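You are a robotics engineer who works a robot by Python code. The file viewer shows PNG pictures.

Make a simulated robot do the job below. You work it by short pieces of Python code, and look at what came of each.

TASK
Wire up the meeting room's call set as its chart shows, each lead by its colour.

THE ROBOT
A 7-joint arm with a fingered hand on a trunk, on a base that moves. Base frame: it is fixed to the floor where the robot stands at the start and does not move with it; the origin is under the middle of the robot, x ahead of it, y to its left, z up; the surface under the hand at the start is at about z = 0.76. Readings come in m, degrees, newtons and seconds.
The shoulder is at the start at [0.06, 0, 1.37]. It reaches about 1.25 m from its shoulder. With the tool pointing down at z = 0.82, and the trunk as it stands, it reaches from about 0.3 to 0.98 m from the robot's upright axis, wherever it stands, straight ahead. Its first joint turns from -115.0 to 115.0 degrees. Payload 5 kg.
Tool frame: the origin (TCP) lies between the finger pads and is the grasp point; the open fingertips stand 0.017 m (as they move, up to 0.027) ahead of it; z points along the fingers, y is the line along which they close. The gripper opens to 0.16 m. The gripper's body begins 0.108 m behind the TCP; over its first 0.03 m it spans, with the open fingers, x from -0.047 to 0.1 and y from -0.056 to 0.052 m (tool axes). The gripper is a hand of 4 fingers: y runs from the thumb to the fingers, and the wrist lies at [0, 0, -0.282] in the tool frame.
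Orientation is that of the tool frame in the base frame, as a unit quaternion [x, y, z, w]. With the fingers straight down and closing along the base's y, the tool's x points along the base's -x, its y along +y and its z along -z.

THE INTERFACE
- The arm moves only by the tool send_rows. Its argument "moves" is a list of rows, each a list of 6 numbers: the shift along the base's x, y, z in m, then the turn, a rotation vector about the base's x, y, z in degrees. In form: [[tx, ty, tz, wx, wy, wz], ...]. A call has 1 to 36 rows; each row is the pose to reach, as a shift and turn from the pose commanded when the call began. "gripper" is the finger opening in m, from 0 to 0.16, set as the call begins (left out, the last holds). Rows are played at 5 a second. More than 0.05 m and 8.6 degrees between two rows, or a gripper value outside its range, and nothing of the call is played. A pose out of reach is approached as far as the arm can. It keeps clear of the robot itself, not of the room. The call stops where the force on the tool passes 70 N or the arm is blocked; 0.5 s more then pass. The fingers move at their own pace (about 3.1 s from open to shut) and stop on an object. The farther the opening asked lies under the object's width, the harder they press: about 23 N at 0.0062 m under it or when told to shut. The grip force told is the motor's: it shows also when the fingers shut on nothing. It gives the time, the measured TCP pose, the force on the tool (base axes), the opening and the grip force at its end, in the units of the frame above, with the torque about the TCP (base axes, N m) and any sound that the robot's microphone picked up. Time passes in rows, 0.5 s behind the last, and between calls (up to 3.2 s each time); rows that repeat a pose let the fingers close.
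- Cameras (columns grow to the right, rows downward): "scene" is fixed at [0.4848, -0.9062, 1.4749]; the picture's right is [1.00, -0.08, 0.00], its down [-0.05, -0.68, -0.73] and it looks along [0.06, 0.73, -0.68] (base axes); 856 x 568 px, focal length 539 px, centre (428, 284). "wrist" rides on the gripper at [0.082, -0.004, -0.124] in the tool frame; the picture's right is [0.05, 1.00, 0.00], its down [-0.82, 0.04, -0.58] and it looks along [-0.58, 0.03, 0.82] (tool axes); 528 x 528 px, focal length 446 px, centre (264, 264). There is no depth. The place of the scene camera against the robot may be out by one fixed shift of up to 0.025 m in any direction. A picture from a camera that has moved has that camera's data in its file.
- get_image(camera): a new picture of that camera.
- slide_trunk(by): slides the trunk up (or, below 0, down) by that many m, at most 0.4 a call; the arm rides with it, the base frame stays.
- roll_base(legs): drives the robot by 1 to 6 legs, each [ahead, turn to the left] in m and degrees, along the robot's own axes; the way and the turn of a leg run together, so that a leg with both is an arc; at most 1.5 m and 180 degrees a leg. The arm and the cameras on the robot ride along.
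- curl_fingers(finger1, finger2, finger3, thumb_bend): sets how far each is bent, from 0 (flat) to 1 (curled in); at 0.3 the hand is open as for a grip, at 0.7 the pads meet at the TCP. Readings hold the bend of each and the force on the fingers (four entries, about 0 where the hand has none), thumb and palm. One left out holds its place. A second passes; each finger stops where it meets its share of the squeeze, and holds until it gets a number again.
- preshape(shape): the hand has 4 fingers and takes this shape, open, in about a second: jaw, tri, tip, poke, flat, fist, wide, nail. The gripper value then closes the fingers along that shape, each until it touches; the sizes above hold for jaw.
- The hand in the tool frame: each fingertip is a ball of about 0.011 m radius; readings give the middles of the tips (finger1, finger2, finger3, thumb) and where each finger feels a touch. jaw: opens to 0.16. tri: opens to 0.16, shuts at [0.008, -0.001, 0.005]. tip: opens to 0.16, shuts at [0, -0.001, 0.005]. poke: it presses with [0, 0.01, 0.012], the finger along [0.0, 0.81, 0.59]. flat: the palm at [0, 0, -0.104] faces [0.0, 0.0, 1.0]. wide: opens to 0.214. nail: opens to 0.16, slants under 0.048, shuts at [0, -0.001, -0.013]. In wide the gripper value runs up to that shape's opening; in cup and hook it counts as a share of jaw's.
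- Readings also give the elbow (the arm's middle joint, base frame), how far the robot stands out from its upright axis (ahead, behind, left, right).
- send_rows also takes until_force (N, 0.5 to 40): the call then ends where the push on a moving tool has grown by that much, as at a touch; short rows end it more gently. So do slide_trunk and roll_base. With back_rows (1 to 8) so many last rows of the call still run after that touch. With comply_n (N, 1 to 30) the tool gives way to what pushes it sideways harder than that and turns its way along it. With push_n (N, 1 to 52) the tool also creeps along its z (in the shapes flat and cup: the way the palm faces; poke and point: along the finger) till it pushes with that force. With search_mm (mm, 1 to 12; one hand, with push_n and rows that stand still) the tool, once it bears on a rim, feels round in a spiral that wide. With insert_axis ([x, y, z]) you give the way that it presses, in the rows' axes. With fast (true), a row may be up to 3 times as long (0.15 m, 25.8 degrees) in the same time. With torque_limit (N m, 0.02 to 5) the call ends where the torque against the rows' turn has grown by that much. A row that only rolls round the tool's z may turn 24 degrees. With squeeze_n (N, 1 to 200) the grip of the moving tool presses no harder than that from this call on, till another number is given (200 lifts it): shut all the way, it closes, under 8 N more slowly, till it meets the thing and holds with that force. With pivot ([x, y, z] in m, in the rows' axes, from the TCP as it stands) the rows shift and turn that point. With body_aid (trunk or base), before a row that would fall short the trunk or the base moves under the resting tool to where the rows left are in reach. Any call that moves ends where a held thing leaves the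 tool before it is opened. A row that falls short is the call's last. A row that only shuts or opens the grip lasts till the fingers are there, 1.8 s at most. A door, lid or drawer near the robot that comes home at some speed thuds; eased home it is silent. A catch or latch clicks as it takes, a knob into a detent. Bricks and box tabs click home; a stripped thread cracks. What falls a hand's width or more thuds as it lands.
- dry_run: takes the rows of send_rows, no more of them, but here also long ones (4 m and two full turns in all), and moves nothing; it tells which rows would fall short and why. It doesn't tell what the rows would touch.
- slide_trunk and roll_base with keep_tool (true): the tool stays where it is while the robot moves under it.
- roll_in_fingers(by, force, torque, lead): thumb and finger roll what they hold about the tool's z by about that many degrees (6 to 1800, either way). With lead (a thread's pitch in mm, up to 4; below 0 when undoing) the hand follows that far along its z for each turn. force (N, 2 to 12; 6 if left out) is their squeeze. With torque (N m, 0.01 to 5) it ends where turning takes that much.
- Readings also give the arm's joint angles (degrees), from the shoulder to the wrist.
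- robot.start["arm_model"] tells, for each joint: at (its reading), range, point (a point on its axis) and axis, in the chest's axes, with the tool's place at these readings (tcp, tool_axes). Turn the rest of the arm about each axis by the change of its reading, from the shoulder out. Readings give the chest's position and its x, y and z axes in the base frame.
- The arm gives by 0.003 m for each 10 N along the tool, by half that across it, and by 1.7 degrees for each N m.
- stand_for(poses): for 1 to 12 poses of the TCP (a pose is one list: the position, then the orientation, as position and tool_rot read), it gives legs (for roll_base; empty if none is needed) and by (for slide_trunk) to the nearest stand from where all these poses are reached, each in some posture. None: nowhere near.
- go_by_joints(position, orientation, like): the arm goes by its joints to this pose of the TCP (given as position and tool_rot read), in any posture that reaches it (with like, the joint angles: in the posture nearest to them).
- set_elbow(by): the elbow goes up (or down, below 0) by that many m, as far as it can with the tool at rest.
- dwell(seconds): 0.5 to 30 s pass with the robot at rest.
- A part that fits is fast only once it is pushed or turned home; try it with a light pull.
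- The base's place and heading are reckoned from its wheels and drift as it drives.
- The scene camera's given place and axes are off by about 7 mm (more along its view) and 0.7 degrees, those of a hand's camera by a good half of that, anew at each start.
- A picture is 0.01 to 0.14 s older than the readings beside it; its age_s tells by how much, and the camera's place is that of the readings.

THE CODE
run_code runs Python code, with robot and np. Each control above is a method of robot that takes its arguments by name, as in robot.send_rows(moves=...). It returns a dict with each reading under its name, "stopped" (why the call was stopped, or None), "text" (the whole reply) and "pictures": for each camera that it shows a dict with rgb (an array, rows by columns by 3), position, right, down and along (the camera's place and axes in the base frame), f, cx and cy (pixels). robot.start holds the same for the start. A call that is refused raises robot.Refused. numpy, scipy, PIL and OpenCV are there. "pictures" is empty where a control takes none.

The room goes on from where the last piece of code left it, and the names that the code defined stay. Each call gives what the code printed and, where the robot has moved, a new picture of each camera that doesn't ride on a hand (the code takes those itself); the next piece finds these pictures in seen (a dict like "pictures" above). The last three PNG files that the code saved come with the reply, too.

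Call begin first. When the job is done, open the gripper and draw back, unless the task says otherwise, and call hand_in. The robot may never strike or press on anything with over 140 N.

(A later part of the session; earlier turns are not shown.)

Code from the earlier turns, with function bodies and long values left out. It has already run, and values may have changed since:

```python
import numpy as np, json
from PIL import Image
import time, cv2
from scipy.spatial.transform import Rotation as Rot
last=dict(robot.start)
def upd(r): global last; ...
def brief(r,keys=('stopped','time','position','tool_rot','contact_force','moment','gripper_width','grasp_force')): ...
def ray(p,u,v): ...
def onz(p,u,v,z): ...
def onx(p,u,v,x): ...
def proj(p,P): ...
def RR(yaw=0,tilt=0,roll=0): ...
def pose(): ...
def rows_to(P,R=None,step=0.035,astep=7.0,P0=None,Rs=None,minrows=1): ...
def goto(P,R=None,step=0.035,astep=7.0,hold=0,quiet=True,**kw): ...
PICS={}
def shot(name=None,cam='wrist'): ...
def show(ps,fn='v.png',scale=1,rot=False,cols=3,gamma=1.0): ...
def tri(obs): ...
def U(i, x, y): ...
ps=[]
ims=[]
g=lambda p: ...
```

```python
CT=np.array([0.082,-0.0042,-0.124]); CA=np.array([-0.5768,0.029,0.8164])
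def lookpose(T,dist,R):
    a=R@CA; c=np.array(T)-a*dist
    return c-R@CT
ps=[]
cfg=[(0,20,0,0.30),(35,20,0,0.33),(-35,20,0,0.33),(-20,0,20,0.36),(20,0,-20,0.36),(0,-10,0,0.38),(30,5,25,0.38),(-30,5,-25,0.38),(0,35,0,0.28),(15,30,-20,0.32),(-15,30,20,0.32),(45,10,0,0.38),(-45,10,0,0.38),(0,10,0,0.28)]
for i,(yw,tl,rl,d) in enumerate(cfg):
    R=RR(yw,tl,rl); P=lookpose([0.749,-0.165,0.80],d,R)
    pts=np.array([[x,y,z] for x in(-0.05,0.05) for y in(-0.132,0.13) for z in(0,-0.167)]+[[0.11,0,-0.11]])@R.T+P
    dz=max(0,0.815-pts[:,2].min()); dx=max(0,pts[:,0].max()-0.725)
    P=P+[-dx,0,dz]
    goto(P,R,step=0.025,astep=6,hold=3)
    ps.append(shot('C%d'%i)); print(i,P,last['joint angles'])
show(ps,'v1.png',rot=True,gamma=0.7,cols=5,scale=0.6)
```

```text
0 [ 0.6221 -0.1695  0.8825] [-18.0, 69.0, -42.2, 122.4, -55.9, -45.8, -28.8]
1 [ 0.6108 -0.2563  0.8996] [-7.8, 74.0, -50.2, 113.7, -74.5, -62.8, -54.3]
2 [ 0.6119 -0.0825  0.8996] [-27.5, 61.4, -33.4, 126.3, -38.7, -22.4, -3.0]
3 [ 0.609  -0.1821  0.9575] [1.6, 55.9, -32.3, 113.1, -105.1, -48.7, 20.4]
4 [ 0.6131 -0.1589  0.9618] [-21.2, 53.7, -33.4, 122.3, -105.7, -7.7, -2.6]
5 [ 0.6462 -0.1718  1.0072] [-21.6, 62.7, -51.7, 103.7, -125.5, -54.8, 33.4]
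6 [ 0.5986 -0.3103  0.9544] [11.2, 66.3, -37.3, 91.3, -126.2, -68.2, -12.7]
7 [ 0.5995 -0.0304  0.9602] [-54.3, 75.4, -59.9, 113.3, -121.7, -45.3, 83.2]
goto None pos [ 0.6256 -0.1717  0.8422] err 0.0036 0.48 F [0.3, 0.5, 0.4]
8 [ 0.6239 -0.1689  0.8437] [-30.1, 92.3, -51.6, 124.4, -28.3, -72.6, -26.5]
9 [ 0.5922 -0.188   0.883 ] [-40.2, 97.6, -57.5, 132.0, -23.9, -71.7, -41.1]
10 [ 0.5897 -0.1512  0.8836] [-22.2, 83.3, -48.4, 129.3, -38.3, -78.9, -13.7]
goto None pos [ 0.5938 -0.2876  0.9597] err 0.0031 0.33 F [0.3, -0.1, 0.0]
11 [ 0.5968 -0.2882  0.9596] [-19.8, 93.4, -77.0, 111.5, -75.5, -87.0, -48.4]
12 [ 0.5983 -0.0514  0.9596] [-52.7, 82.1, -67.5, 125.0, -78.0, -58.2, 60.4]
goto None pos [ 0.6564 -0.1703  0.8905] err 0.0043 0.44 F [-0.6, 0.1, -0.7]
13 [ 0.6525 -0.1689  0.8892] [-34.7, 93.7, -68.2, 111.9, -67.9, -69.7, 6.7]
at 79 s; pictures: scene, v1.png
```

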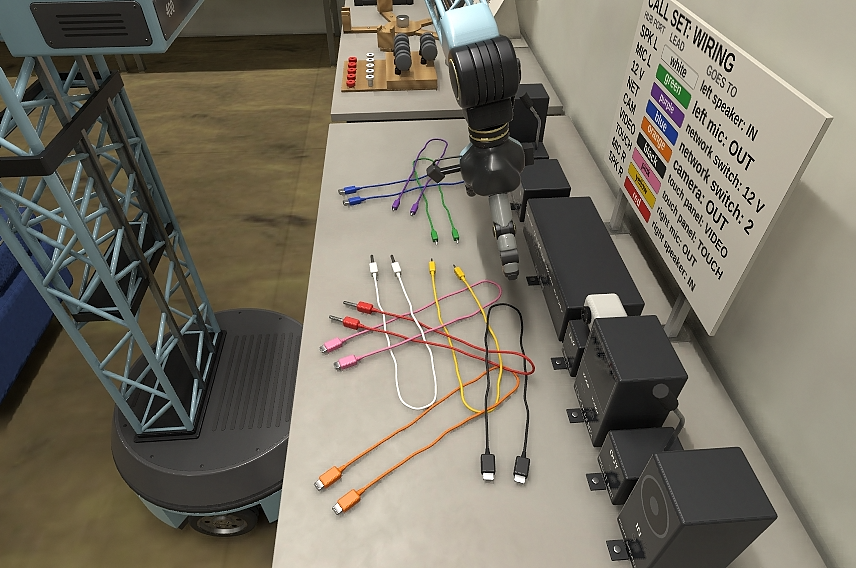

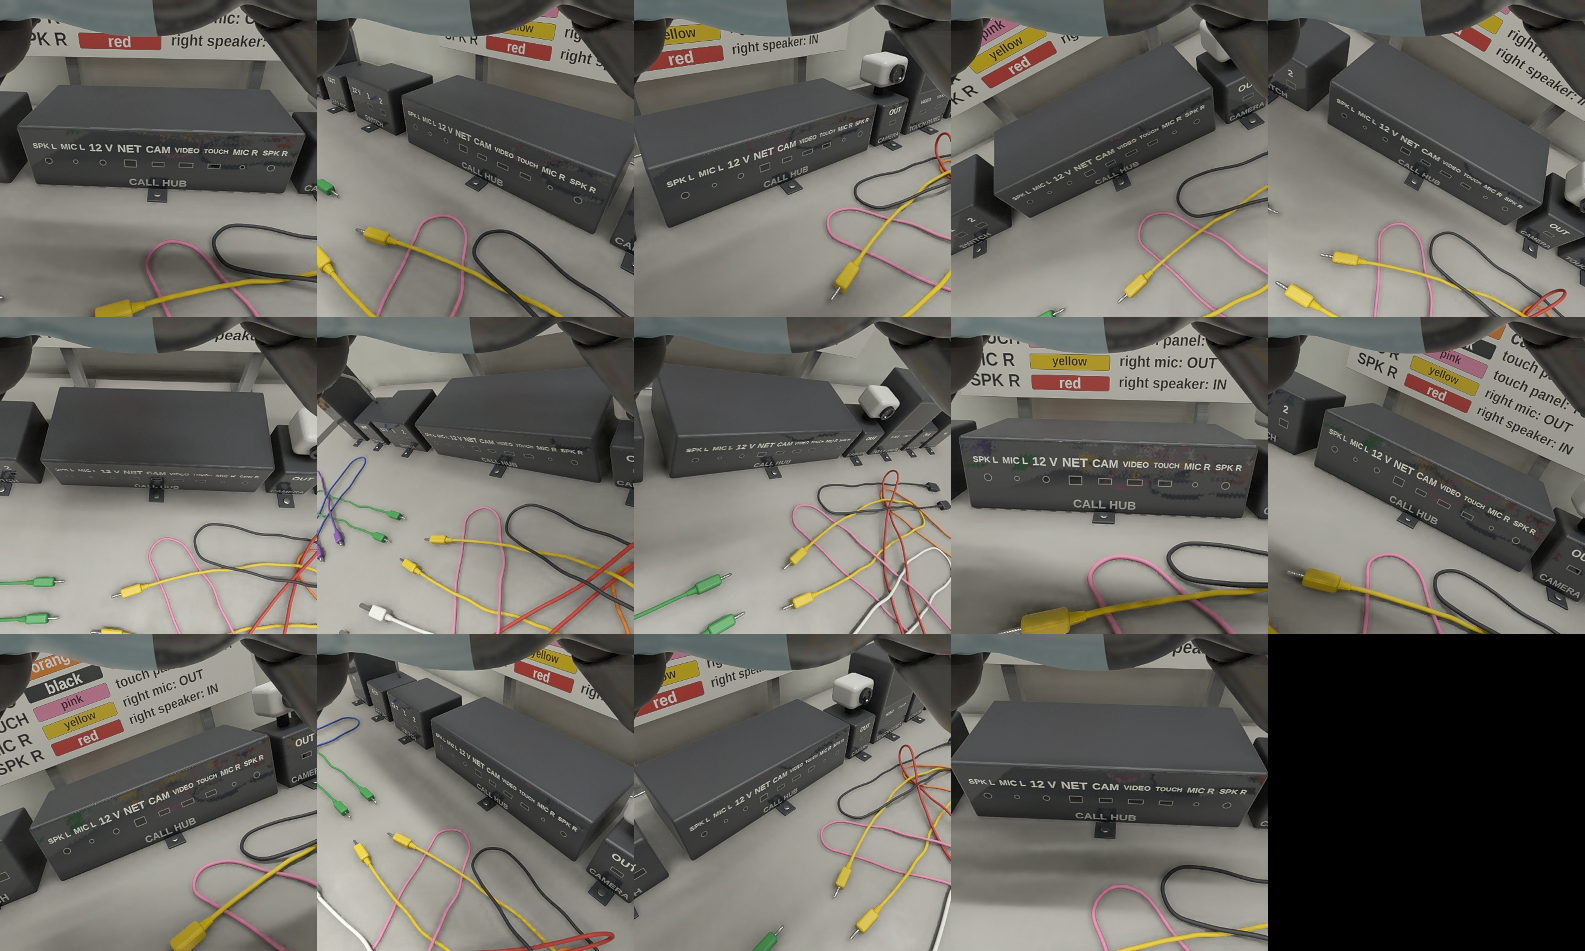

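```python
def orthox(p,y0,y1,z0,z1,x=0.749,res=0.00025):
    # columns: y from y1 (left) down to y0 ; rows z from z1 down to z0
    ys=np.arange(y1,y0-1e-9,-res); zs=np.arange(z1,z0-1e-9,-res)
    Y,Z=np.meshgrid(ys,zs); P=np.stack([np.full_like(Y,x),Y,Z],-1)
    uv=proj(p,P).astype(np.float32)-0.5
    return cv2.remap(p['rgb'],uv[...,0],uv[...,1],cv2.INTER_CUBIC)
rows=[]
for k,y1 in [('B0',0.33),('B1',0.27),('B2',0.16),('B3',0.02),('B4',-0.02),('B5',-0.10),('B6',-0.2),('B7',-0.33),('B8',-0.42),('B9',-0.5)]:
    a=orthox(PICS[k],y1-0.2,y1,0.745,0.82,res=0.00025).copy()
    for y in np.arange(np.ceil((y1-0.2)*50)/50,y1,0.02):
        c=int((y1-y)/0.00025); cv2.line(a,(c,0),(c,12),(255,255,0),1); cv2.putText(a,'%.2f'%y,(c-18,26),0,0.42,(255,255,0),1)
    for z in np.arange(0.75,0.82,0.01):
        c=int((0.82-z)/0.00025); cv2.line(a,(0,c),(10,c),(255,255,0),1); cv2.putText(a,'%.2f'%z,(12,c+4),0,0.42,(255,255,0),1)
    rows.append(a)
show(rows,'v1.png',cols=2,gamma=0.8)
```

```text
at 79 s; pictures: v1.png
```

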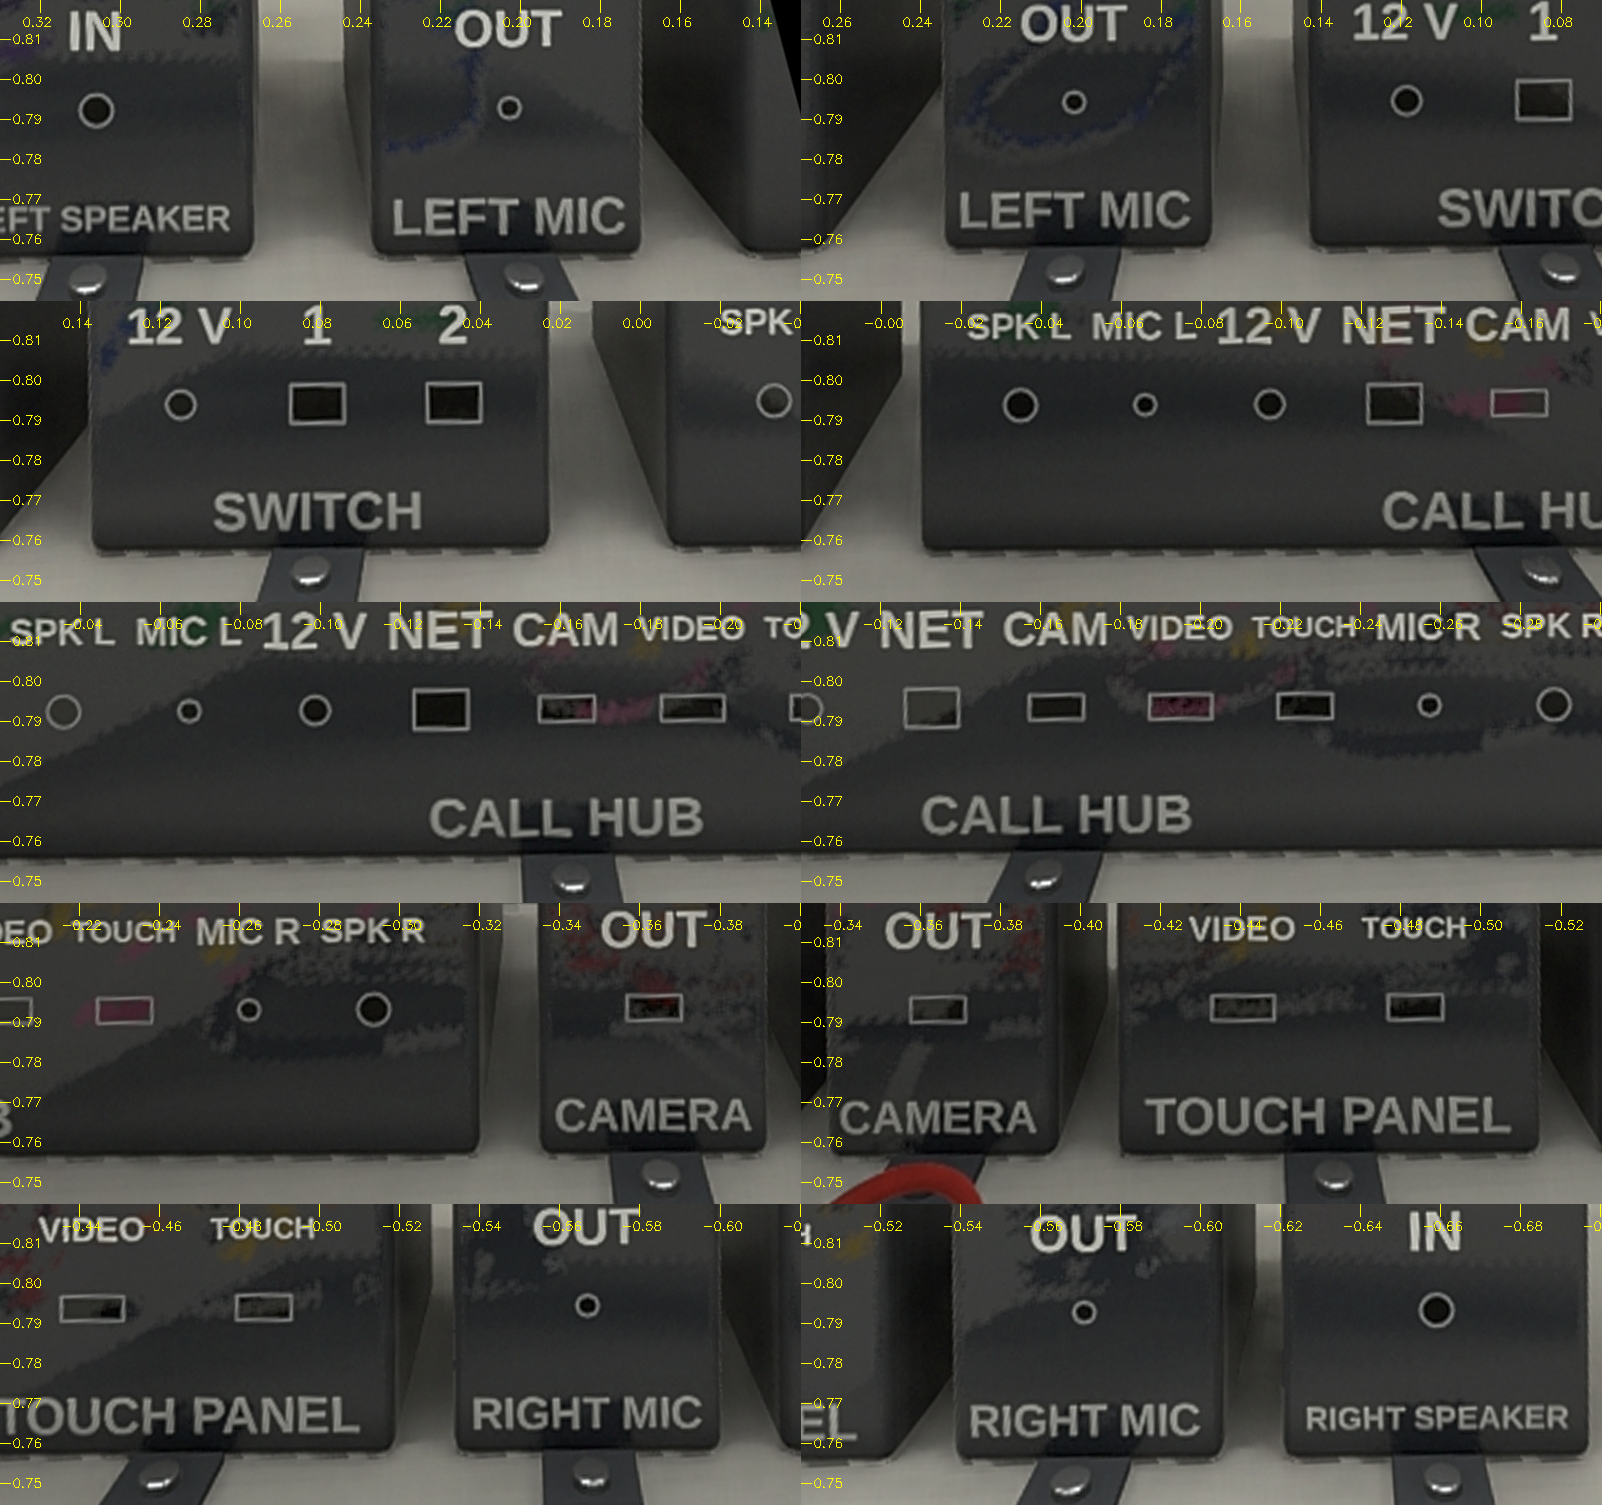

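```python
from scipy.optimize import least_squares
# name: y, shape(w,h or d), ref pic
PORT={'LS':(0.306,(0.0078,),'B0'),'LM':(0.2017,(0.0052,),'B1'),'S12':(0.116,(0.0070,),'B2'),'S1':(0.081,(0.0135,0.0098),'B2'),'S2':(0.047,(0.0135,0.0098),'B2'),
'hSPKL':(-0.035,(0.0078,),'B3'),'hMICL':(-0.066,(0.0052,),'B3'),'h12':(-0.098,(0.0070,),'B3'),'hNET':(-0.130,(0.0135,0.0098),'B4'),'hCAM':(-0.162,(0.0138,0.0064),'B4'),
'hVID':(-0.195,(0.0158,0.0064),'B5'),'hTOU':(-0.227,(0.0138,0.0064),'B5'),'hMICR':(-0.261,(0.0052,),'B6'),'hSPKR':(-0.293,(0.0078,),'B6'),
'CAM':(-0.364,(0.0138,0.0064),'B6'),'TV':(-0.441,(0.0158,0.0064),'B7'),'TT':(-0.484,(0.0138,0.0064),'B7'),'RM':(-0.568,(0.0052,),'B8'),'RS':(-0.659,(0.0078,),'B9')}
RES=0.00025
def gray(a): return a.astype(np.float32).min(-1)
def patch(p,c,hw,hh):
    return gray(orthox(p,c[1]-hw,c[1]+hw,c[2]-hh,c[2]+hh,x=c[0],res=RES))
def porttempl(sh):
    hw=sh[0]/2+0.002; hh=sh[-1]/2+0.002
    nw=int(round(hw/RES)); nh=int(round(hh/RES))
    Y,Z=np.meshgrid(np.arange(-nw,nw+1)*RES,np.arange(-nh,nh+1)*RES)
    d=np.hypot(Y,Z)-sh[0]/2 if len(sh)==1 else np.maximum(abs(Y)-sh[0]/2,abs(Z)-sh[1]/2)
    return np.exp(-(d/0.0005)**2/2).astype(np.float32)
def match(p,c,T,sr=0.007):
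    nh,nw=T.shape[0]//2,T.shape[1]//2; ns=int(sr/RES)
    hw,hh=(nw+ns)*RES,(nh+ns)*RES
    uv=proj(p,np.array([[c[0],c[1]+a*nw*RES,c[2]+b*nh*RES] for a in(-1,1) for b in (-1,1)]))
    if (np.array(c)-p['position'])@p['along']<0.05 or uv.min()<4 or uv[:,0].max()>524 or uv[:,1].max()>470: return None
    S=patch(p,c,hw,hh)
    m=cv2.matchTemplate(S,T,cv2.TM_CCOEFF_NORMED)
    j,i=np.unravel_index(m.argmax(),m.shape)
    if not(0<j<m.shape[0]-1 and 0<i<m.shape[1]-1): return None
    sx=0.5*(m[j,i-1]-m[j,i+1])/(m[j,i-1]-2*m[j,i]+m[j,i+1]); sy=0.5*(m[j-1,i]-m[j+1,i])/(m[j-1,i]-2*m[j,i]+m[j+1,i])
    q=np.array([c[0],c[1]+hw-(i+sx+nw)*RES,c[2]+hh-(j+sy+nh)*RES])
    return proj(p,q),float(m[j,i]),q
FEAT={}
for n,(y,sh,ref) in PORT.items():
    T=porttempl(sh); m=match(PICS[ref],[0.749,y,0.793],T,0.004)
    FEAT[n]=dict(X=m[2],T=T,ref=ref,port=True)
    c=m[2]+[0,0,0.0195]
    FEAT['l_'+n]=dict(X=c,T=patch(PICS[ref],c,0.014 if n not in('S1','S2','LS','RS') else 0.009,0.007),ref=ref,port=False)
for n,y,hw,ref in [('LS',0.29,0.018,'B0'),('LS2',0.32,0.016,'B0'),('LM',0.2017,0.028,'B1'),('SW',0.081,0.028,'B2'),('H1',-0.144,0.018,'B4'),('H2',-0.182,0.016,'B4'),('CAM',-0.364,0.025,'B6'),('T1',-0.44,0.022,'B7'),('T2',-0.485,0.022,'B7'),('RM',-0.568,0.028,'B8'),('RS',-0.659,0.03,'B9')]:
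    c=np.array([0.749,y,0.7665]); FEAT['n_'+n]=dict(X=c,T=patch(PICS[ref],c,hw,0.006),ref=ref,port=False)
CT0=np.mean([p['R'].T@(p['position']-p['tcp']) for p in PICS.values()],0)
def camR(p): return np.stack([p['right'],p['down'],p['along']],1)
CR0=Rot.from_matrix([p['R'].T@camR(p) for p in PICS.values()]).mean().as_matrix()
print(CT0,CR0)
CAL=dict(dt=np.zeros(3),dr=np.zeros(3),f=446.2)
def fix(p,d=None,cal=None):
    """calibrated camera; keeps raw tool pose estimate in p['Tp'],p['TR']"""
    cal=cal or CAL
    if 'Tp' not in p:
        Rt=Rot.from_matrix(camR(p)@CR0.T).as_matrix()
        Rt=Rot.from_matrix([Rt,p['R']]).mean([0.7,0.3]).as_matrix()
        p['TR']=Rt; p['Tp']=0.5*(p['tcp']+p['position']-Rt@CT0)
    Rt,Pt=p['TR'],p['Tp']
    if d is not None: Rt=Rot.from_rotvec(d[3:]).as_matrix()@Rt; Pt=Pt+d[:3]
    Rc=Rt@CR0@Rot.from_rotvec(cal['dr']).as_matrix()
    q=dict(p); q.update(position=Pt+Rt@(CT0+cal['dt']),right=Rc[:,0],down=Rc[:,1],along=Rc[:,2],f=cal['f'],Pt=Pt,Rt=Rt)
    return q
keys=[k for k in PICS if k[0] in 'ABC']
DP={k:np.zeros(6) for k in keys}
def collect(sr,thr):
    obs=[]
    for k in keys:
        q=fix(PICS[k],DP[k])
        for n,f in FEAT.items():
            v=f['X']-q['position']; 
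            if v[0]/np.linalg.norm(v)<0.6 or np.linalg.norm(v)>0.5: continue
            m=match(q,f['X'],f['T'],sr)
            if m and m[1]>(thr-0.1 if f['port'] else thr): obs.append((k,n,m[0],m[1]))
    return obs
def BA(obs,freef=False):
    fn=list(FEAT); ki={k:i for i,k in enumerate(keys)}; fi={n:i for i,n in enumerate(fn)}
    by={k:([fi[o[1]] for o in obs if o[0]==k],np.array([o[2] for o in obs if o[0]==k])) for k in keys}
    X0=np.array([FEAT[n]['X'] for n in fn])
    x0=np.r_[CAL['dt'],CAL['dr'],CAL['f']/1000,np.concatenate([DP[k] for k in keys]),X0.ravel()]
    def res(x):
        cal=dict(dt=x[:3],dr=x[3:6],f=x[6]*1000); D=x[7:7+6*len(keys)].reshape(-1,6); X=x[7+6*len(keys):].reshape(-1,3)
        r=[x[:3]/0.004,x[3:6]/0.008,[(x[6]*1000-446.2)/(3 if freef else 0.01)],(D[:,:3]/0.0004).ravel(),(D[:,3:]/0.001).ravel(),((X-X0)/0.01).ravel()]
        for k in keys:
            if len(by[k][0]): r.append(((proj(fix(PICS[k],D[ki[k]],cal),X[by[k][0]])-by[k][1])/0.25).ravel())
        return np.concatenate(r)
    s=least_squares(res,x0,loss='soft_l1',f_scale=2.0,x_scale=0.001,max_nfev=25)
    x=s.x; CAL.update(dt=x[:3],dr=x[3:6],f=x[6]*1000)
    for k in keys: DP[k]=x[7+6*ki[k]:13+6*ki[k]]
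    X=x[7+6*len(keys):].reshape(-1,3)
    for n in fn: FEAT[n]['X']=X[fi[n]]
    r=s.fun[7+6*len(keys)+X.size:]*0.25
    sd=np.sqrt(np.diag(np.linalg.inv(s.jac.T@s.jac)))[:7]
    print(len(obs),'rms',r.std(),'med',np.median(abs(r)),CAL['dt'],np.degrees(CAL['dr']),CAL['f'],'sd',sd, 'pose sd',np.std(list(DP.values()),0))
t=time.time()
obs=collect(0.008,0.7); BA(obs)
obs=collect(0.002,0.65); BA(obs)
print(time.time()-t)
for n in PORT: print(n,FEAT[n]['X'],FEAT['l_'+n]['X'],sum(o[1]==n for o in obs))
```

```text
[ 0.0815 -0.0047 -0.1239] [[ 0.0517 -0.8155 -0.5765]
 [ 0.9987  0.0422  0.0299]
 [-0.     -0.5772  0.8166]]
385 rms 0.19142041248755123 med 0.05896919767184272 [ 0.0025 -0.0002 -0.0047] [-0.046   0.0521  0.2038] 446.2017245830174 sd [0.0004 0.0005 0.0006 0.0011 0.0007 0.0005 0.    ] pose sd [0.0011 0.0009 0.0005 0.0003 0.0002 0.0002]
383 rms 0.04195699081253768 med 0.021822779615803256 [ 0.0018 -0.0019 -0.0115] [0.2801 0.1775 0.2859] 446.2002070469006 sd [0.0003 0.0004 0.0005 0.001  0.0007 0.0005 0.    ] pose sd [0.0004 0.0004 0.0003 0.0005 0.0004 0.0004]
26.595165252685547
LS [0.7465 0.3062 0.799 ] [0.7469 0.3062 0.8188] 3
LM [0.7461 0.201  0.7993] [0.7465 0.201  0.8191] 4
S12 [0.7463 0.1161 0.7991] [0.7466 0.116  0.819 ] 4
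S1 [0.7463 0.081  0.7991] [0.7467 0.0809 0.8189] 4
S2 [0.7464 0.046  0.799 ] [0.7467 0.0459 0.819 ] 6
hSPKL [ 0.7462 -0.0361  0.7991] [ 0.7466 -0.0361  0.819 ] 12
hMICL [ 0.7462 -0.0681  0.7991] [ 0.7466 -0.0682  0.819 ] 13
h12 [ 0.7462 -0.1002  0.7991] [ 0.7466 -0.1003  0.819 ] 15
hNET [ 0.7462 -0.1322  0.7991] [ 0.7466 -0.1322  0.8188] 14
hCAM [ 0.7462 -0.1642  0.7991] [ 0.7466 -0.1644  0.8189] 14
hVID [ 0.7461 -0.1963  0.7992] [ 0.7465 -0.1963  0.8191] 14
hTOU [ 0.7461 -0.2283  0.7992] [ 0.7465 -0.2284  0.8191] 14
hMICR [ 0.7461 -0.2603  0.7992] [ 0.7465 -0.2602  0.8192] 13
hSPKR [ 0.7461 -0.2923  0.7992] [ 0.7464 -0.2924  0.8191] 12
CAM [ 0.7459 -0.3644  0.7993] [ 0.7464 -0.3644  0.8191] 5
TV [ 0.7461 -0.4423  0.7992] [ 0.7465 -0.4424  0.819 ] 5
TT [ 0.7462 -0.4864  0.7992] [ 0.7465 -0.4865  0.8191] 4
RM [ 0.7462 -0.5695  0.7992] [ 0.7467 -0.5696  0.8191] 4
RS [ 0.7465 -0.6597  0.799 ] [ 0.7469 -0.6598  0.8189] 3
at 79 s; pictures: none, as the robot has not moved
```

```python
obs=collect(0.002,0.65); BA(obs)
import copy
sv=(copy.deepcopy(CAL),copy.deepcopy(DP),{n:FEAT[n]['X'].copy() for n in FEAT})
BA(obs,True)
print(FEAT['hCAM']['X'],FEAT['hSPKL']['X']-FEAT['hSPKR']['X'])
CAL,DP=sv[0],sv[1]
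for n in FEAT: FEAT[n]['X']=sv[2][n]
for n in PORT: print(n,FEAT[n]['X'])
goto([0.50,-0.60,0.90],RR(0,0),hold=2)
upd(robot.preshape(shape='nail'))
ims=[]
for w in [0.05,0.03,0.015,0.0]:
    r=upd(robot.send_rows(moves=[[0]*6]*(14 if w==0.05 else 5),gripper=w,squeeze_n=5))
    print(w,r['gripper_width'],r['fingertips'],r['bend'],r['grasp_force'])
    q=fix(shot('N%d'%(w*1000))); a=q['rgb'].copy()
    a=cv2.resize((255*(a/255.)**0.6).astype(np.uint8),None,fx=1.5,fy=1.5)
    for t in r['fingertips']:
        X=q['Pt']+q['Rt']@np.array(t); uv=proj(q,X); rad=q['f']*0.011/((X-q['position'])@q['along'])
        cv2.circle(a,tuple(int(v*1.5) for v in uv),int(rad*1.5),(255,0,0),1)
    ims.append(a)
show(ims,'v1.png',cols=2)
sc=shot(cam='scene'); Image.fromarray(sc['rgb']).crop((330,250,600,568)).resize((1080,1272),Image.LANCZOS).save('s.png')
```

```text
378 rms 0.0407418239319838 med 0.0217010421872601 [ 0.0017 -0.0019 -0.012 ] [0.3071 0.1802 0.2882] 446.20012949015563 sd [0.0003 0.0004 0.0005 0.001  0.0007 0.0005 0.    ] pose sd [0.0004 0.0004 0.0003 0.0005 0.0004 0.0004]
378 rms 0.04099242433868671 med 0.022476981639613314 [ 0.0021 -0.0019 -0.0122] [0.2878 0.1786 0.288 ] 446.8714732995093 sd [0.0006 0.0004 0.0005 0.0011 0.0007 0.0005 0.0007] pose sd [0.0004 0.0004 0.0003 0.0005 0.0004 0.0004]
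[ 0.746  -0.1643  0.7993] [ 0.0002  0.2562 -0.0002]
LS [0.7463 0.3061 0.7995]
LM [0.7459 0.201  0.7997]
S12 [0.7461 0.116  0.7995]
S1 [0.7461 0.081  0.7995]
S2 [0.7462 0.046  0.7994]
hSPKL [ 0.7461 -0.0361  0.7995]
hMICL [ 0.746  -0.0682  0.7995]
h12 [ 0.7461 -0.1002  0.7995]
hNET [ 0.7461 -0.1322  0.7995]
hCAM [ 0.7461 -0.1643  0.7995]
hVID [ 0.746  -0.1963  0.7996]
hTOU [ 0.746  -0.2283  0.7996]
hMICR [ 0.7459 -0.2603  0.7996]
hSPKR [ 0.7459 -0.2924  0.7996]
CAM [ 0.7457 -0.3644  0.7997]
TV [ 0.7459 -0.4423  0.7996]
TT [ 0.7459 -0.4864  0.7996]
RM [ 0.746  -0.5695  0.7996]
RS [ 0.7463 -0.6596  0.7995]
goto None pos [ 0.4968 -0.5999  0.8989] err 0.0034 0.16 F [0.0, 0.7, -0.6]
0.05 0.05 [[0.0298, 0.125, -0.0154], [0.0009, 0.036, -0.0101], [-0.0299, 0.1234, -0.0152], [-0.0005, -0.0375, -0.0117]] [0.02, 0.61, 0.02, 0.45] 0.0
0.03 0.0299 [[0.0298, 0.125, -0.0154], [-0.0003, 0.025, -0.0113], [-0.0289, 0.1213, -0.0124], [0.0002, -0.0284, -0.0139]] [0.0, 0.68, 0.03, 0.52] 0.2
0.015 0.0157 [[0.0298, 0.125, -0.0154], [-0.0002, 0.0187, -0.0123], [-0.0299, 0.123, -0.0136], [0.0, -0.0198, -0.0136]] [0.01, 0.71, 0.02, 0.57] 0.0
0.0 0.0 [[0.0297, 0.1065, -0.0009], [-0.0004, 0.0072, -0.0115], [-0.0301, 0.1092, -0.0026], [-0.0003, -0.012, -0.0135]] [0.18, 0.75, 0.16, 0.85] 4.8
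at 95 s; pictures: scene, v1.png, s.png
```

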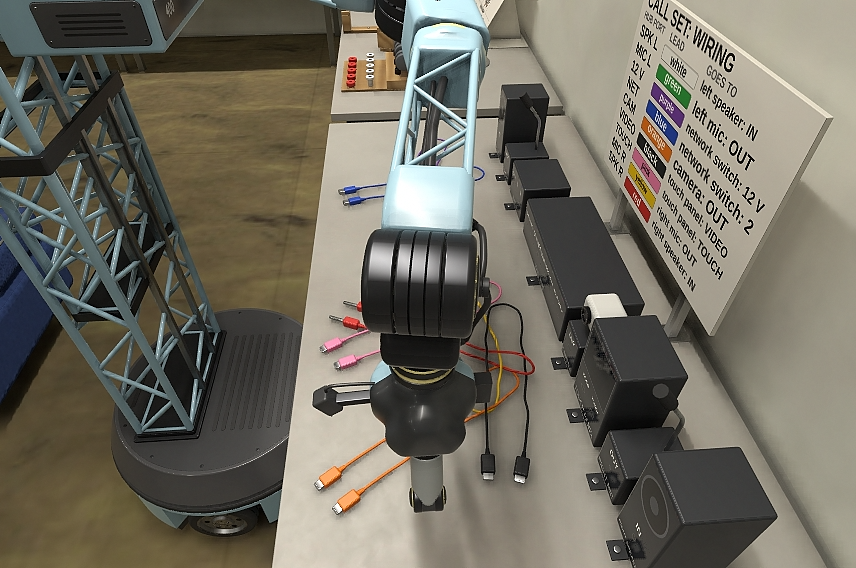

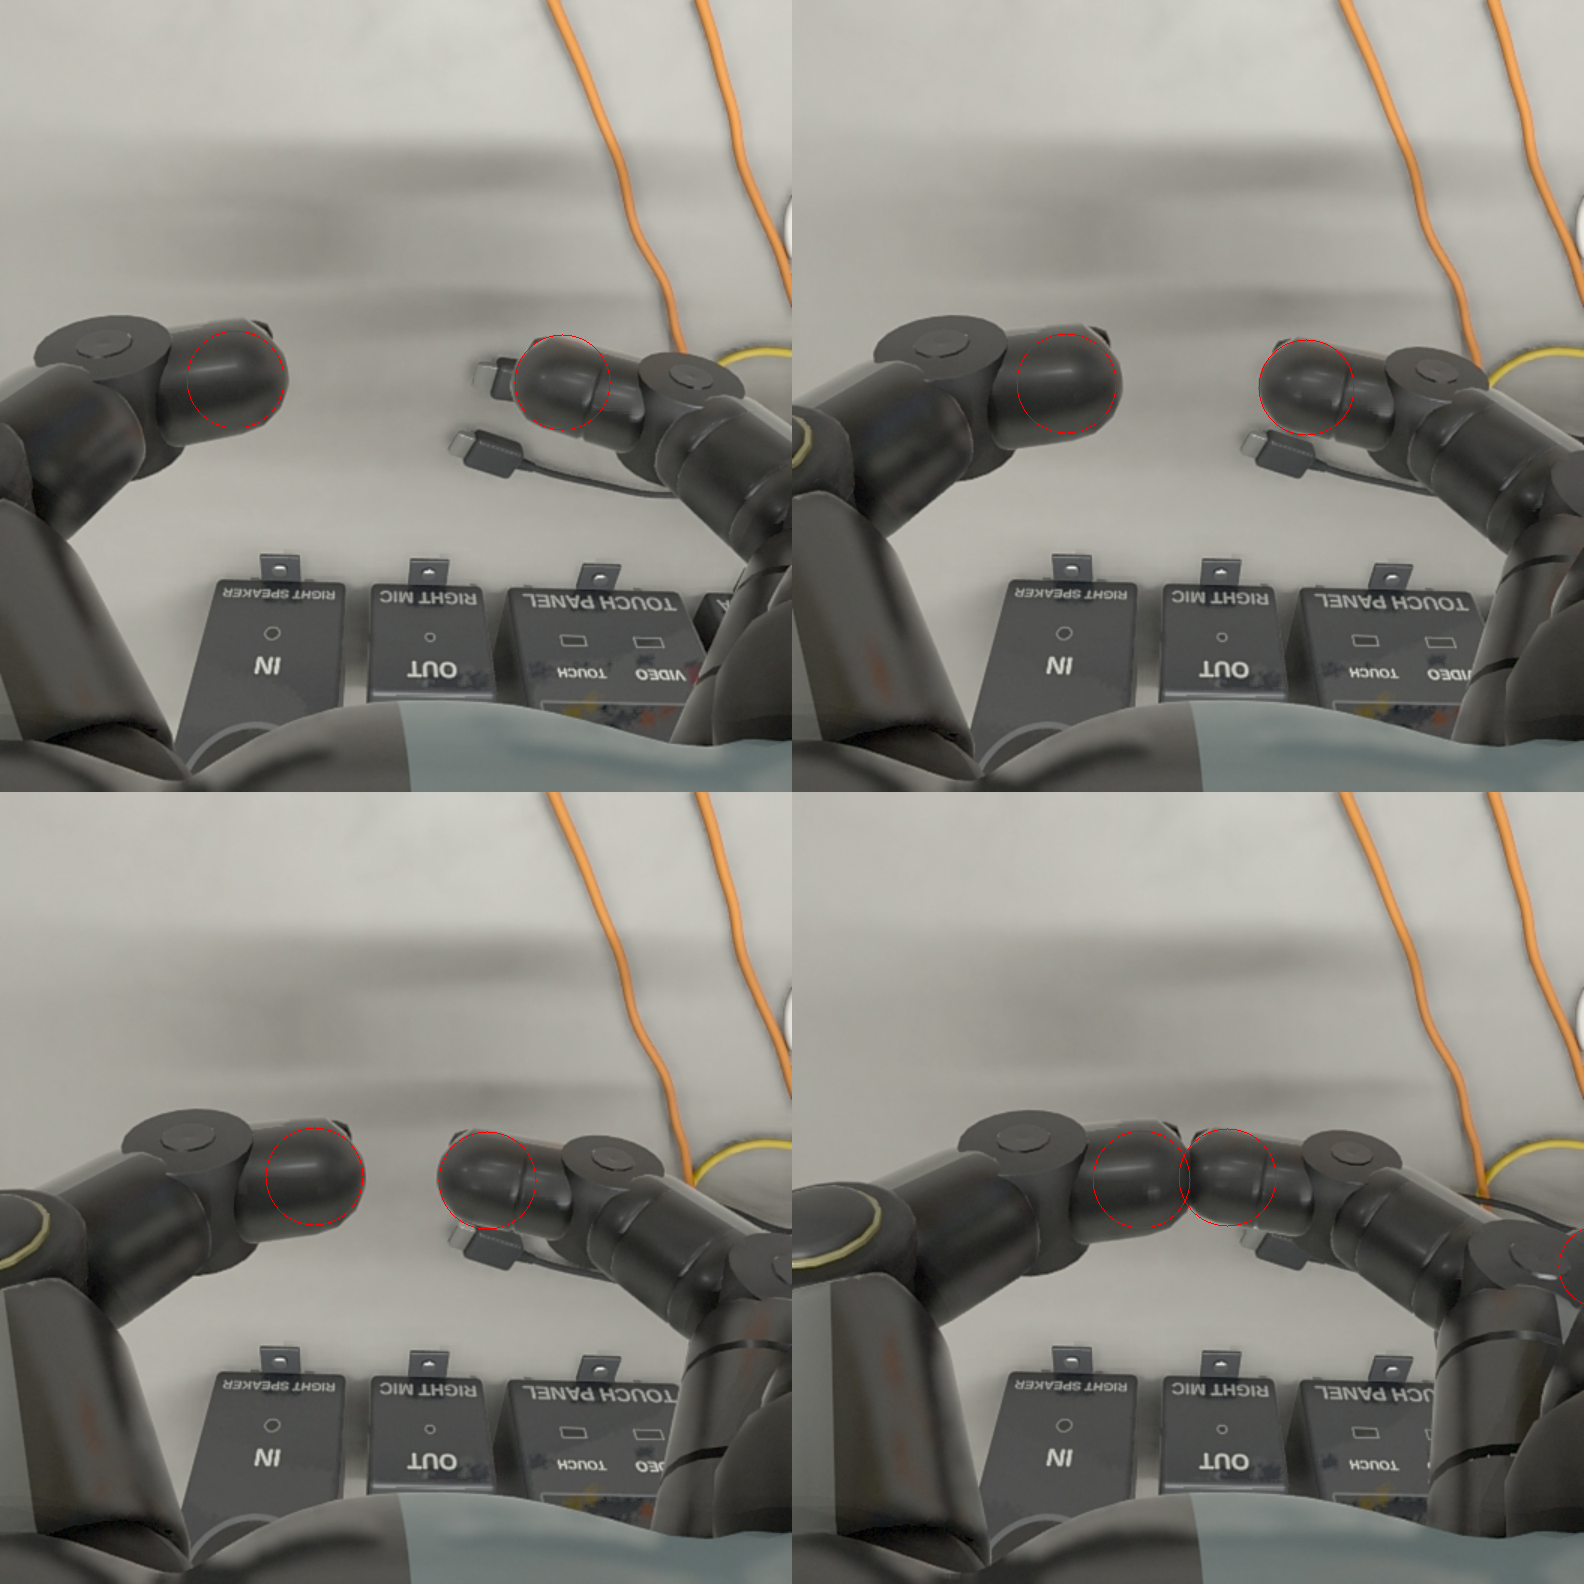

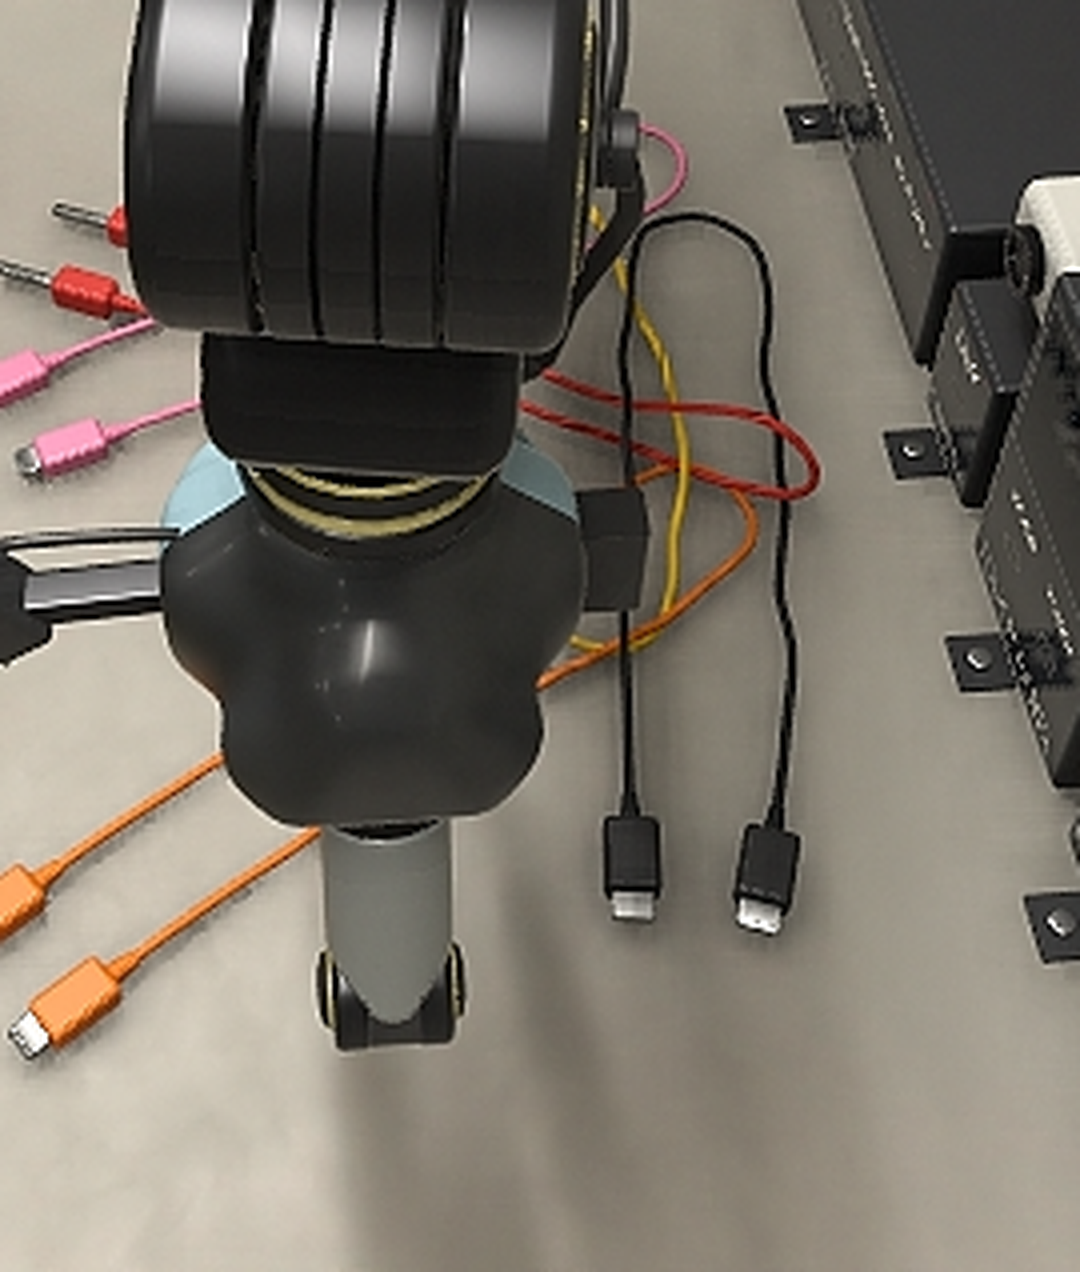

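```python
upd(robot.preshape(shape='wide'))
CT=CT0+CAL['dt']; CA=(CR0@Rot.from_rotvec(CAL['dr']).as_matrix())[:,2]
ZT=0.76
def handpts(P,R,yr=0.132):
    return np.array([[x,y,z] for x in(-0.045,0.045) for y in(-yr,yr) for z in(0.0,-0.167)]+[[0.11,0,-0.11]])@R.T+P
def look(T,d,yaw,tilt,name,zmin=0.80):
    R=RR(yaw,tilt); P=lookpose(T,d,R)
    P[2]+=max(0,zmin-handpts(P,R)[:,2].min())
    goto(P,R,step=0.03,astep=7,hold=2)
    return fix(shot(name))
def orthoz(p,c,hw,z,res=0.0002,yaw=0,hh=None):
    # top view; picture up = direction yaw (0: +x), picture left = +y
    hh=hh or hw
    a=np.radians(yaw); e1=np.array([np.cos(a),np.sin(a),0]); e2=np.array([-np.sin(a),np.cos(a),0])
    s=np.arange(hw,-hw-1e-9,-res); t=np.arange(hh,-hh-1e-9,-res); B,A=np.meshgrid(s,t)
    P=np.array([c[0],c[1],z])+A[...,None]*e1+B[...,None]*e2
    uv=proj(p,P).astype(np.float32)-0.5
    return cv2.remap(p['rgb'],uv[...,0],uv[...,1],cv2.INTER_CUBIC)
ps=[]
for n,T in [('blk',[0.60,-0.53]),('org',[0.37,-0.55]),('pnk',[0.37,-0.27]),('wht',[0.45,-0.09]),('yel',[0.56,-0.07]),('pur',[0.50,0.10]),('blu',[0.37,0.17])]:
    q=look(T+[0.765],0.22,0,-15,'P'+n); ps.append(q); print(n,last['position'],last['joint angles'])
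show(ps[:6],'v1.png',rot=True,gamma=0.8);show(ps[6:],'v2.png',rot=True,gamma=0.8,scale=2)
```

```text
blk [0.5704, -0.5289, 0.8176] [6.9, 107.9, -81.4, 70.1, -90.5, -79.3, 12.9]
goto None pos [ 0.3449 -0.5521  0.8209] err 0.0052 0.34 F [0.7, 0.5, 0.7]
org [0.3449, -0.5521, 0.8209] [9.1, 107.9, -75.2, 95.0, -85.0, -73.5, -15.1]
goto None pos [ 0.3356 -0.2685  0.8156] err 0.0062 0.37 F [-0.4, -0.7, -0.4]
pnk [0.3356, -0.2685, 0.8156] [-23.1, 102.8, -59.3, 124.8, -76.1, -69.0, -14.2]
goto None pos [ 0.4224 -0.0915  0.8231] err 0.0047 0.17 F [-0.2, 0.6, 0.3]
wht [0.4224, -0.0915, 0.8231] [-43.1, 94.0, -54.7, 124.5, -81.4, -65.6, 8.3]
yel [0.5293, -0.0728, 0.8189] [-41.4, 93.3, -58.2, 111.0, -90.0, -67.0, 22.2]
goto None pos [0.4712 0.1021 0.8177] err 0.0031 0.37 F [0.8, -0.1, 0.4]
pur [0.4712, 0.1021, 0.8177] [-60.2, 88.2, -51.5, 118.0, -86.3, -63.1, 34.6]
blu [0.3398, 0.1681, 0.8197] [-73.2, 84.2, -42.9, 130.2, -75.7, -58.7, 33.9]
at 109 s; pictures: scene, v1.png, v2.png
```

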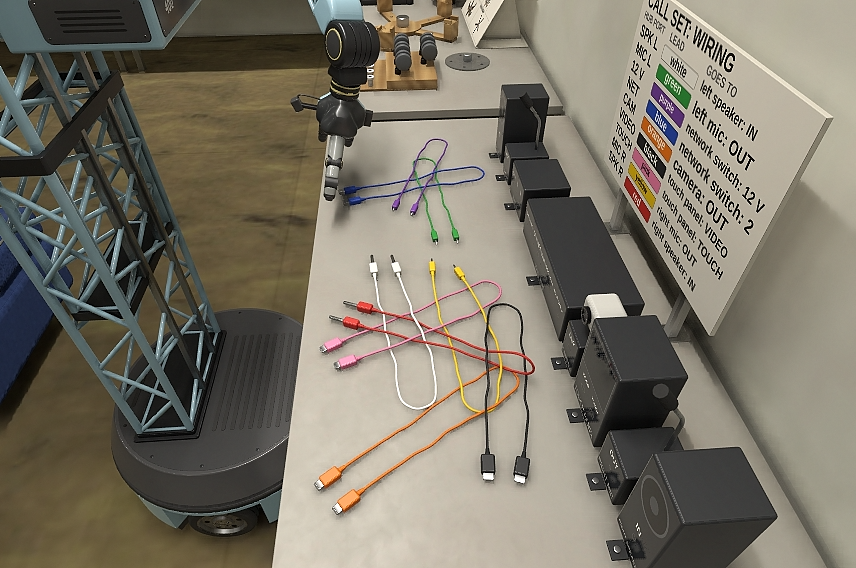

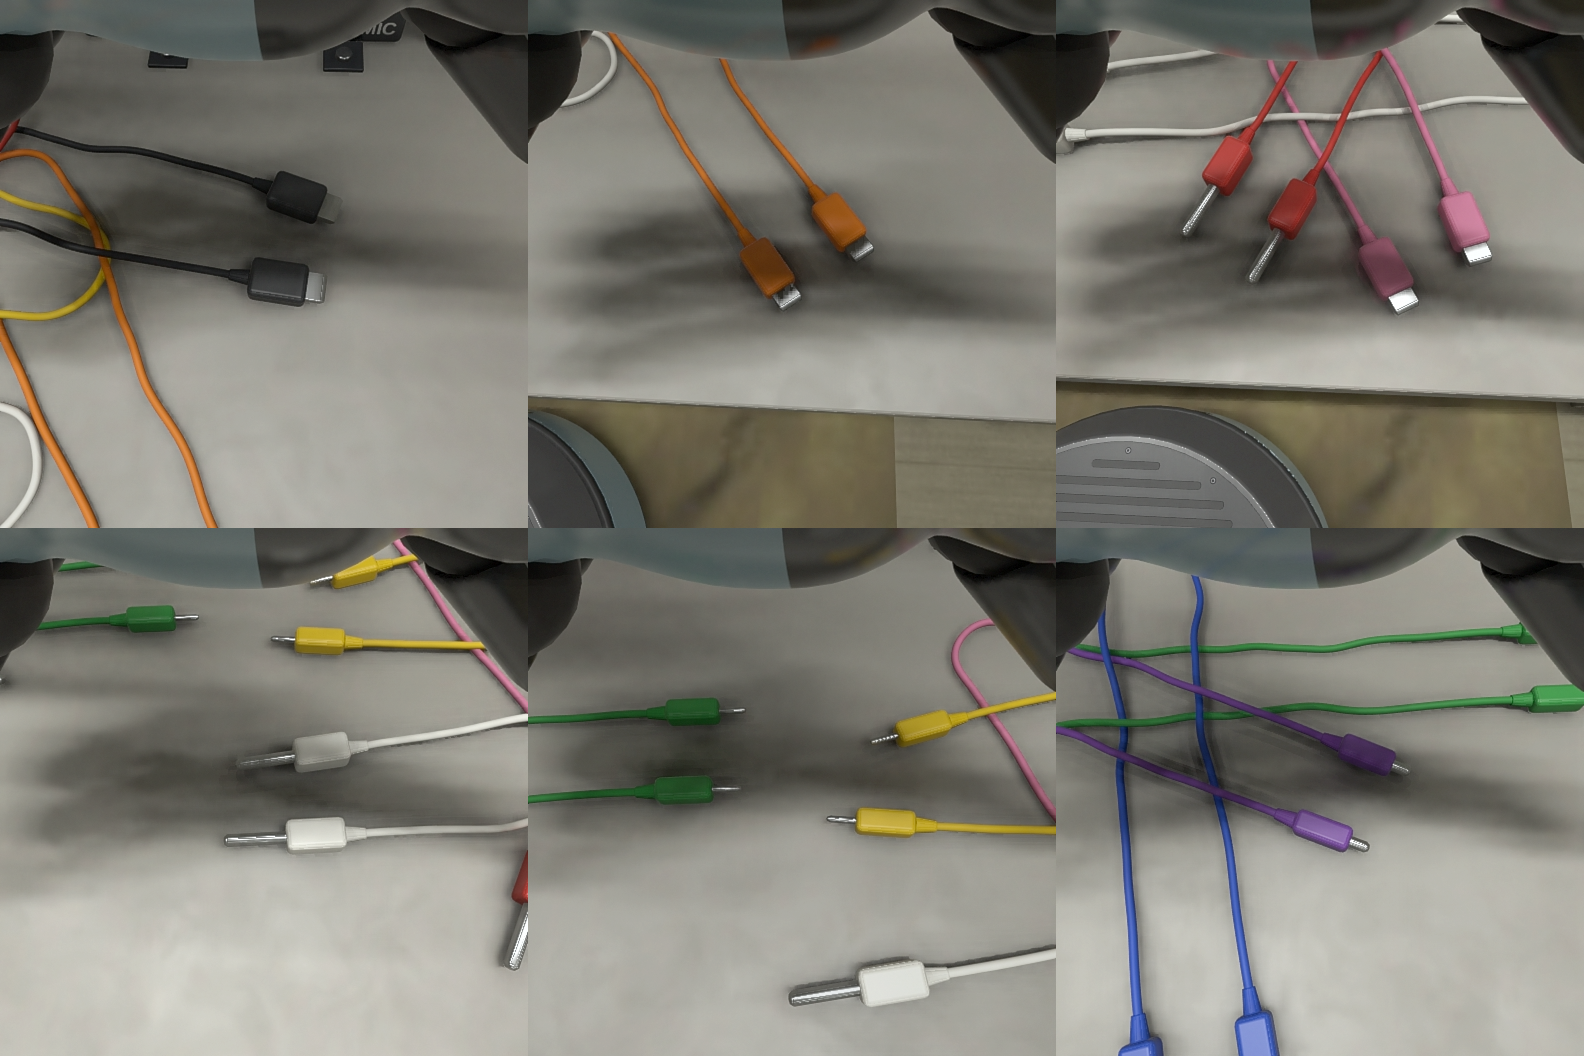

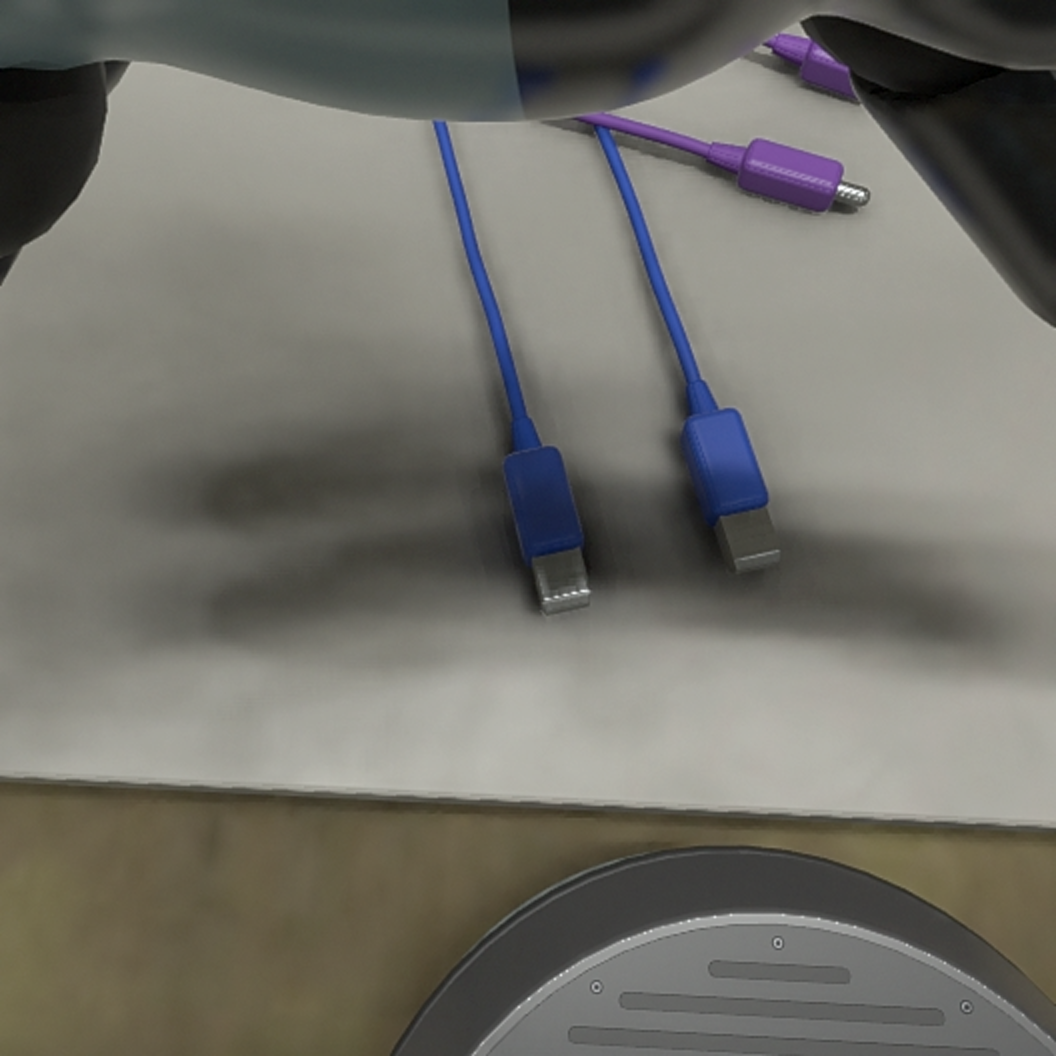

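```python
print(last['elbow'],last['chest position'],last['trunk travel left (down, up)'])
def grid(a,res=0.0002,step=0.005,col=(0,255,255)):
    a=a.copy(); h,w=a.shape[:2]; cy,cx=h//2,w//2; s=step/res
    for k in range(-20,21):
        x=int(round(cx+k*s)); y=int(round(cy+k*s)); L=14 if k%2==0 else 7
        if 0<=x<w: cv2.line(a,(x,0),(x,L),col,1); cv2.line(a,(x,h-1),(x,h-1-L),col,1)
        if 0<=y<h: cv2.line(a,(0,y),(L,y),col,1); cv2.line(a,(w-1,y),(w-1-L,y),col,1)
    cv2.drawMarker(a,(cx,cy),col,cv2.MARKER_CROSS,10,1)
    return a
def rp(k,x,y,z=0.766): return onz(fix(PICS[k]),528-x%528,528-y%528,z)
RAW=[('blk1','Pblk',(297,197),(333,209)),('blk2','Pblk',(278,281),(318,288)),('org1','Porg',(767,267),(789,298)),('org2','Porg',(840,220),(862,250)),
('pnk1','Ppnk',(1386,266),(1404,300)),('pnk2','Ppnk',(1464,220),(1478,253)),('red1','Ppnk',(1227,164),(1187,232)),('red2','Ppnk',(1292,209),(1254,277)),
('wht1','Pwht',(322,751),(240,762)),('wht2','Pwht',(317,834),(227,841)),('yel1','Pyel',(923,728),(874,742)),('yel2','Pyel',(886,822),(829,819)),
('grn1','Pyel',(692,712),(743,710)),('grn2','Pyel',(684,790),(737,788)),('pur1','Ppur',(1366,755),(1407,771)),('pur2','Ppur',(1323,831),(1367,847)),('blu1','Pblu',(271,252),(283,301)),('blu2','Pblu',(363,233),(378,280))]
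PL={};ims=[]
for n,k,a,b in RAW:
    c=rp(k,*a); t=rp(k,*b); yw=np.degrees(np.arctan2(t[1]-c[1],t[0]-c[0])); PL[n]=(c,yw)
    print(n,c,round(yw,1))
    a=grid(orthoz(fix(PICS[k]),c,0.026,0.766,yaw=yw,hh=0.048)); cv2.putText(a,n,(20,35),0,0.7,(255,255,255),2); ims.append(a)
show(ims,'v1.png',cols=6,gamma=0.8)
```

```text
[0.2347, 0.471, 1.3963] [-0.0002, 0.0001, 1.3767] [-0.727, 0.263]
blk1 [ 0.6363 -0.5433  0.766 ] -108.6
blk2 [ 0.5905 -0.5352  0.766 ] -98.0
org1 [ 0.3725 -0.5387  0.766 ] -142.8
org2 [ 0.3997 -0.5744  0.766 ] -145.4
pnk1 [ 0.3635 -0.3005  0.766 ] -153.6
pnk2 [ 0.3893 -0.3395  0.766 ] -162.4
red1 [ 0.4178 -0.2173  0.766 ] 158.5
red2 [ 0.3925 -0.2533  0.766 ] 156.6
wht1 [ 0.4772 -0.119   0.766 ] 100.6
wht2 [ 0.4329 -0.1168  0.766 ] 97.1
yel1 [ 0.5966 -0.1378  0.766 ] 109.5
yel2 [ 0.5457 -0.1178  0.766 ] 89.3
grn1 [ 0.6016 -0.0175  0.766 ] -85.4
grn2 [ 0.5579 -0.019   0.766 ] -85.4
pur1 [0.5201 0.0802 0.766 ] -111.1
pur2 [0.48   0.0999 0.766 ] -108.0
blu1 [0.376  0.1662 0.766 ] -164.8
blu2 [0.3881 0.1204 0.766 ] -165.2
at 109 s; pictures: v1.png
```

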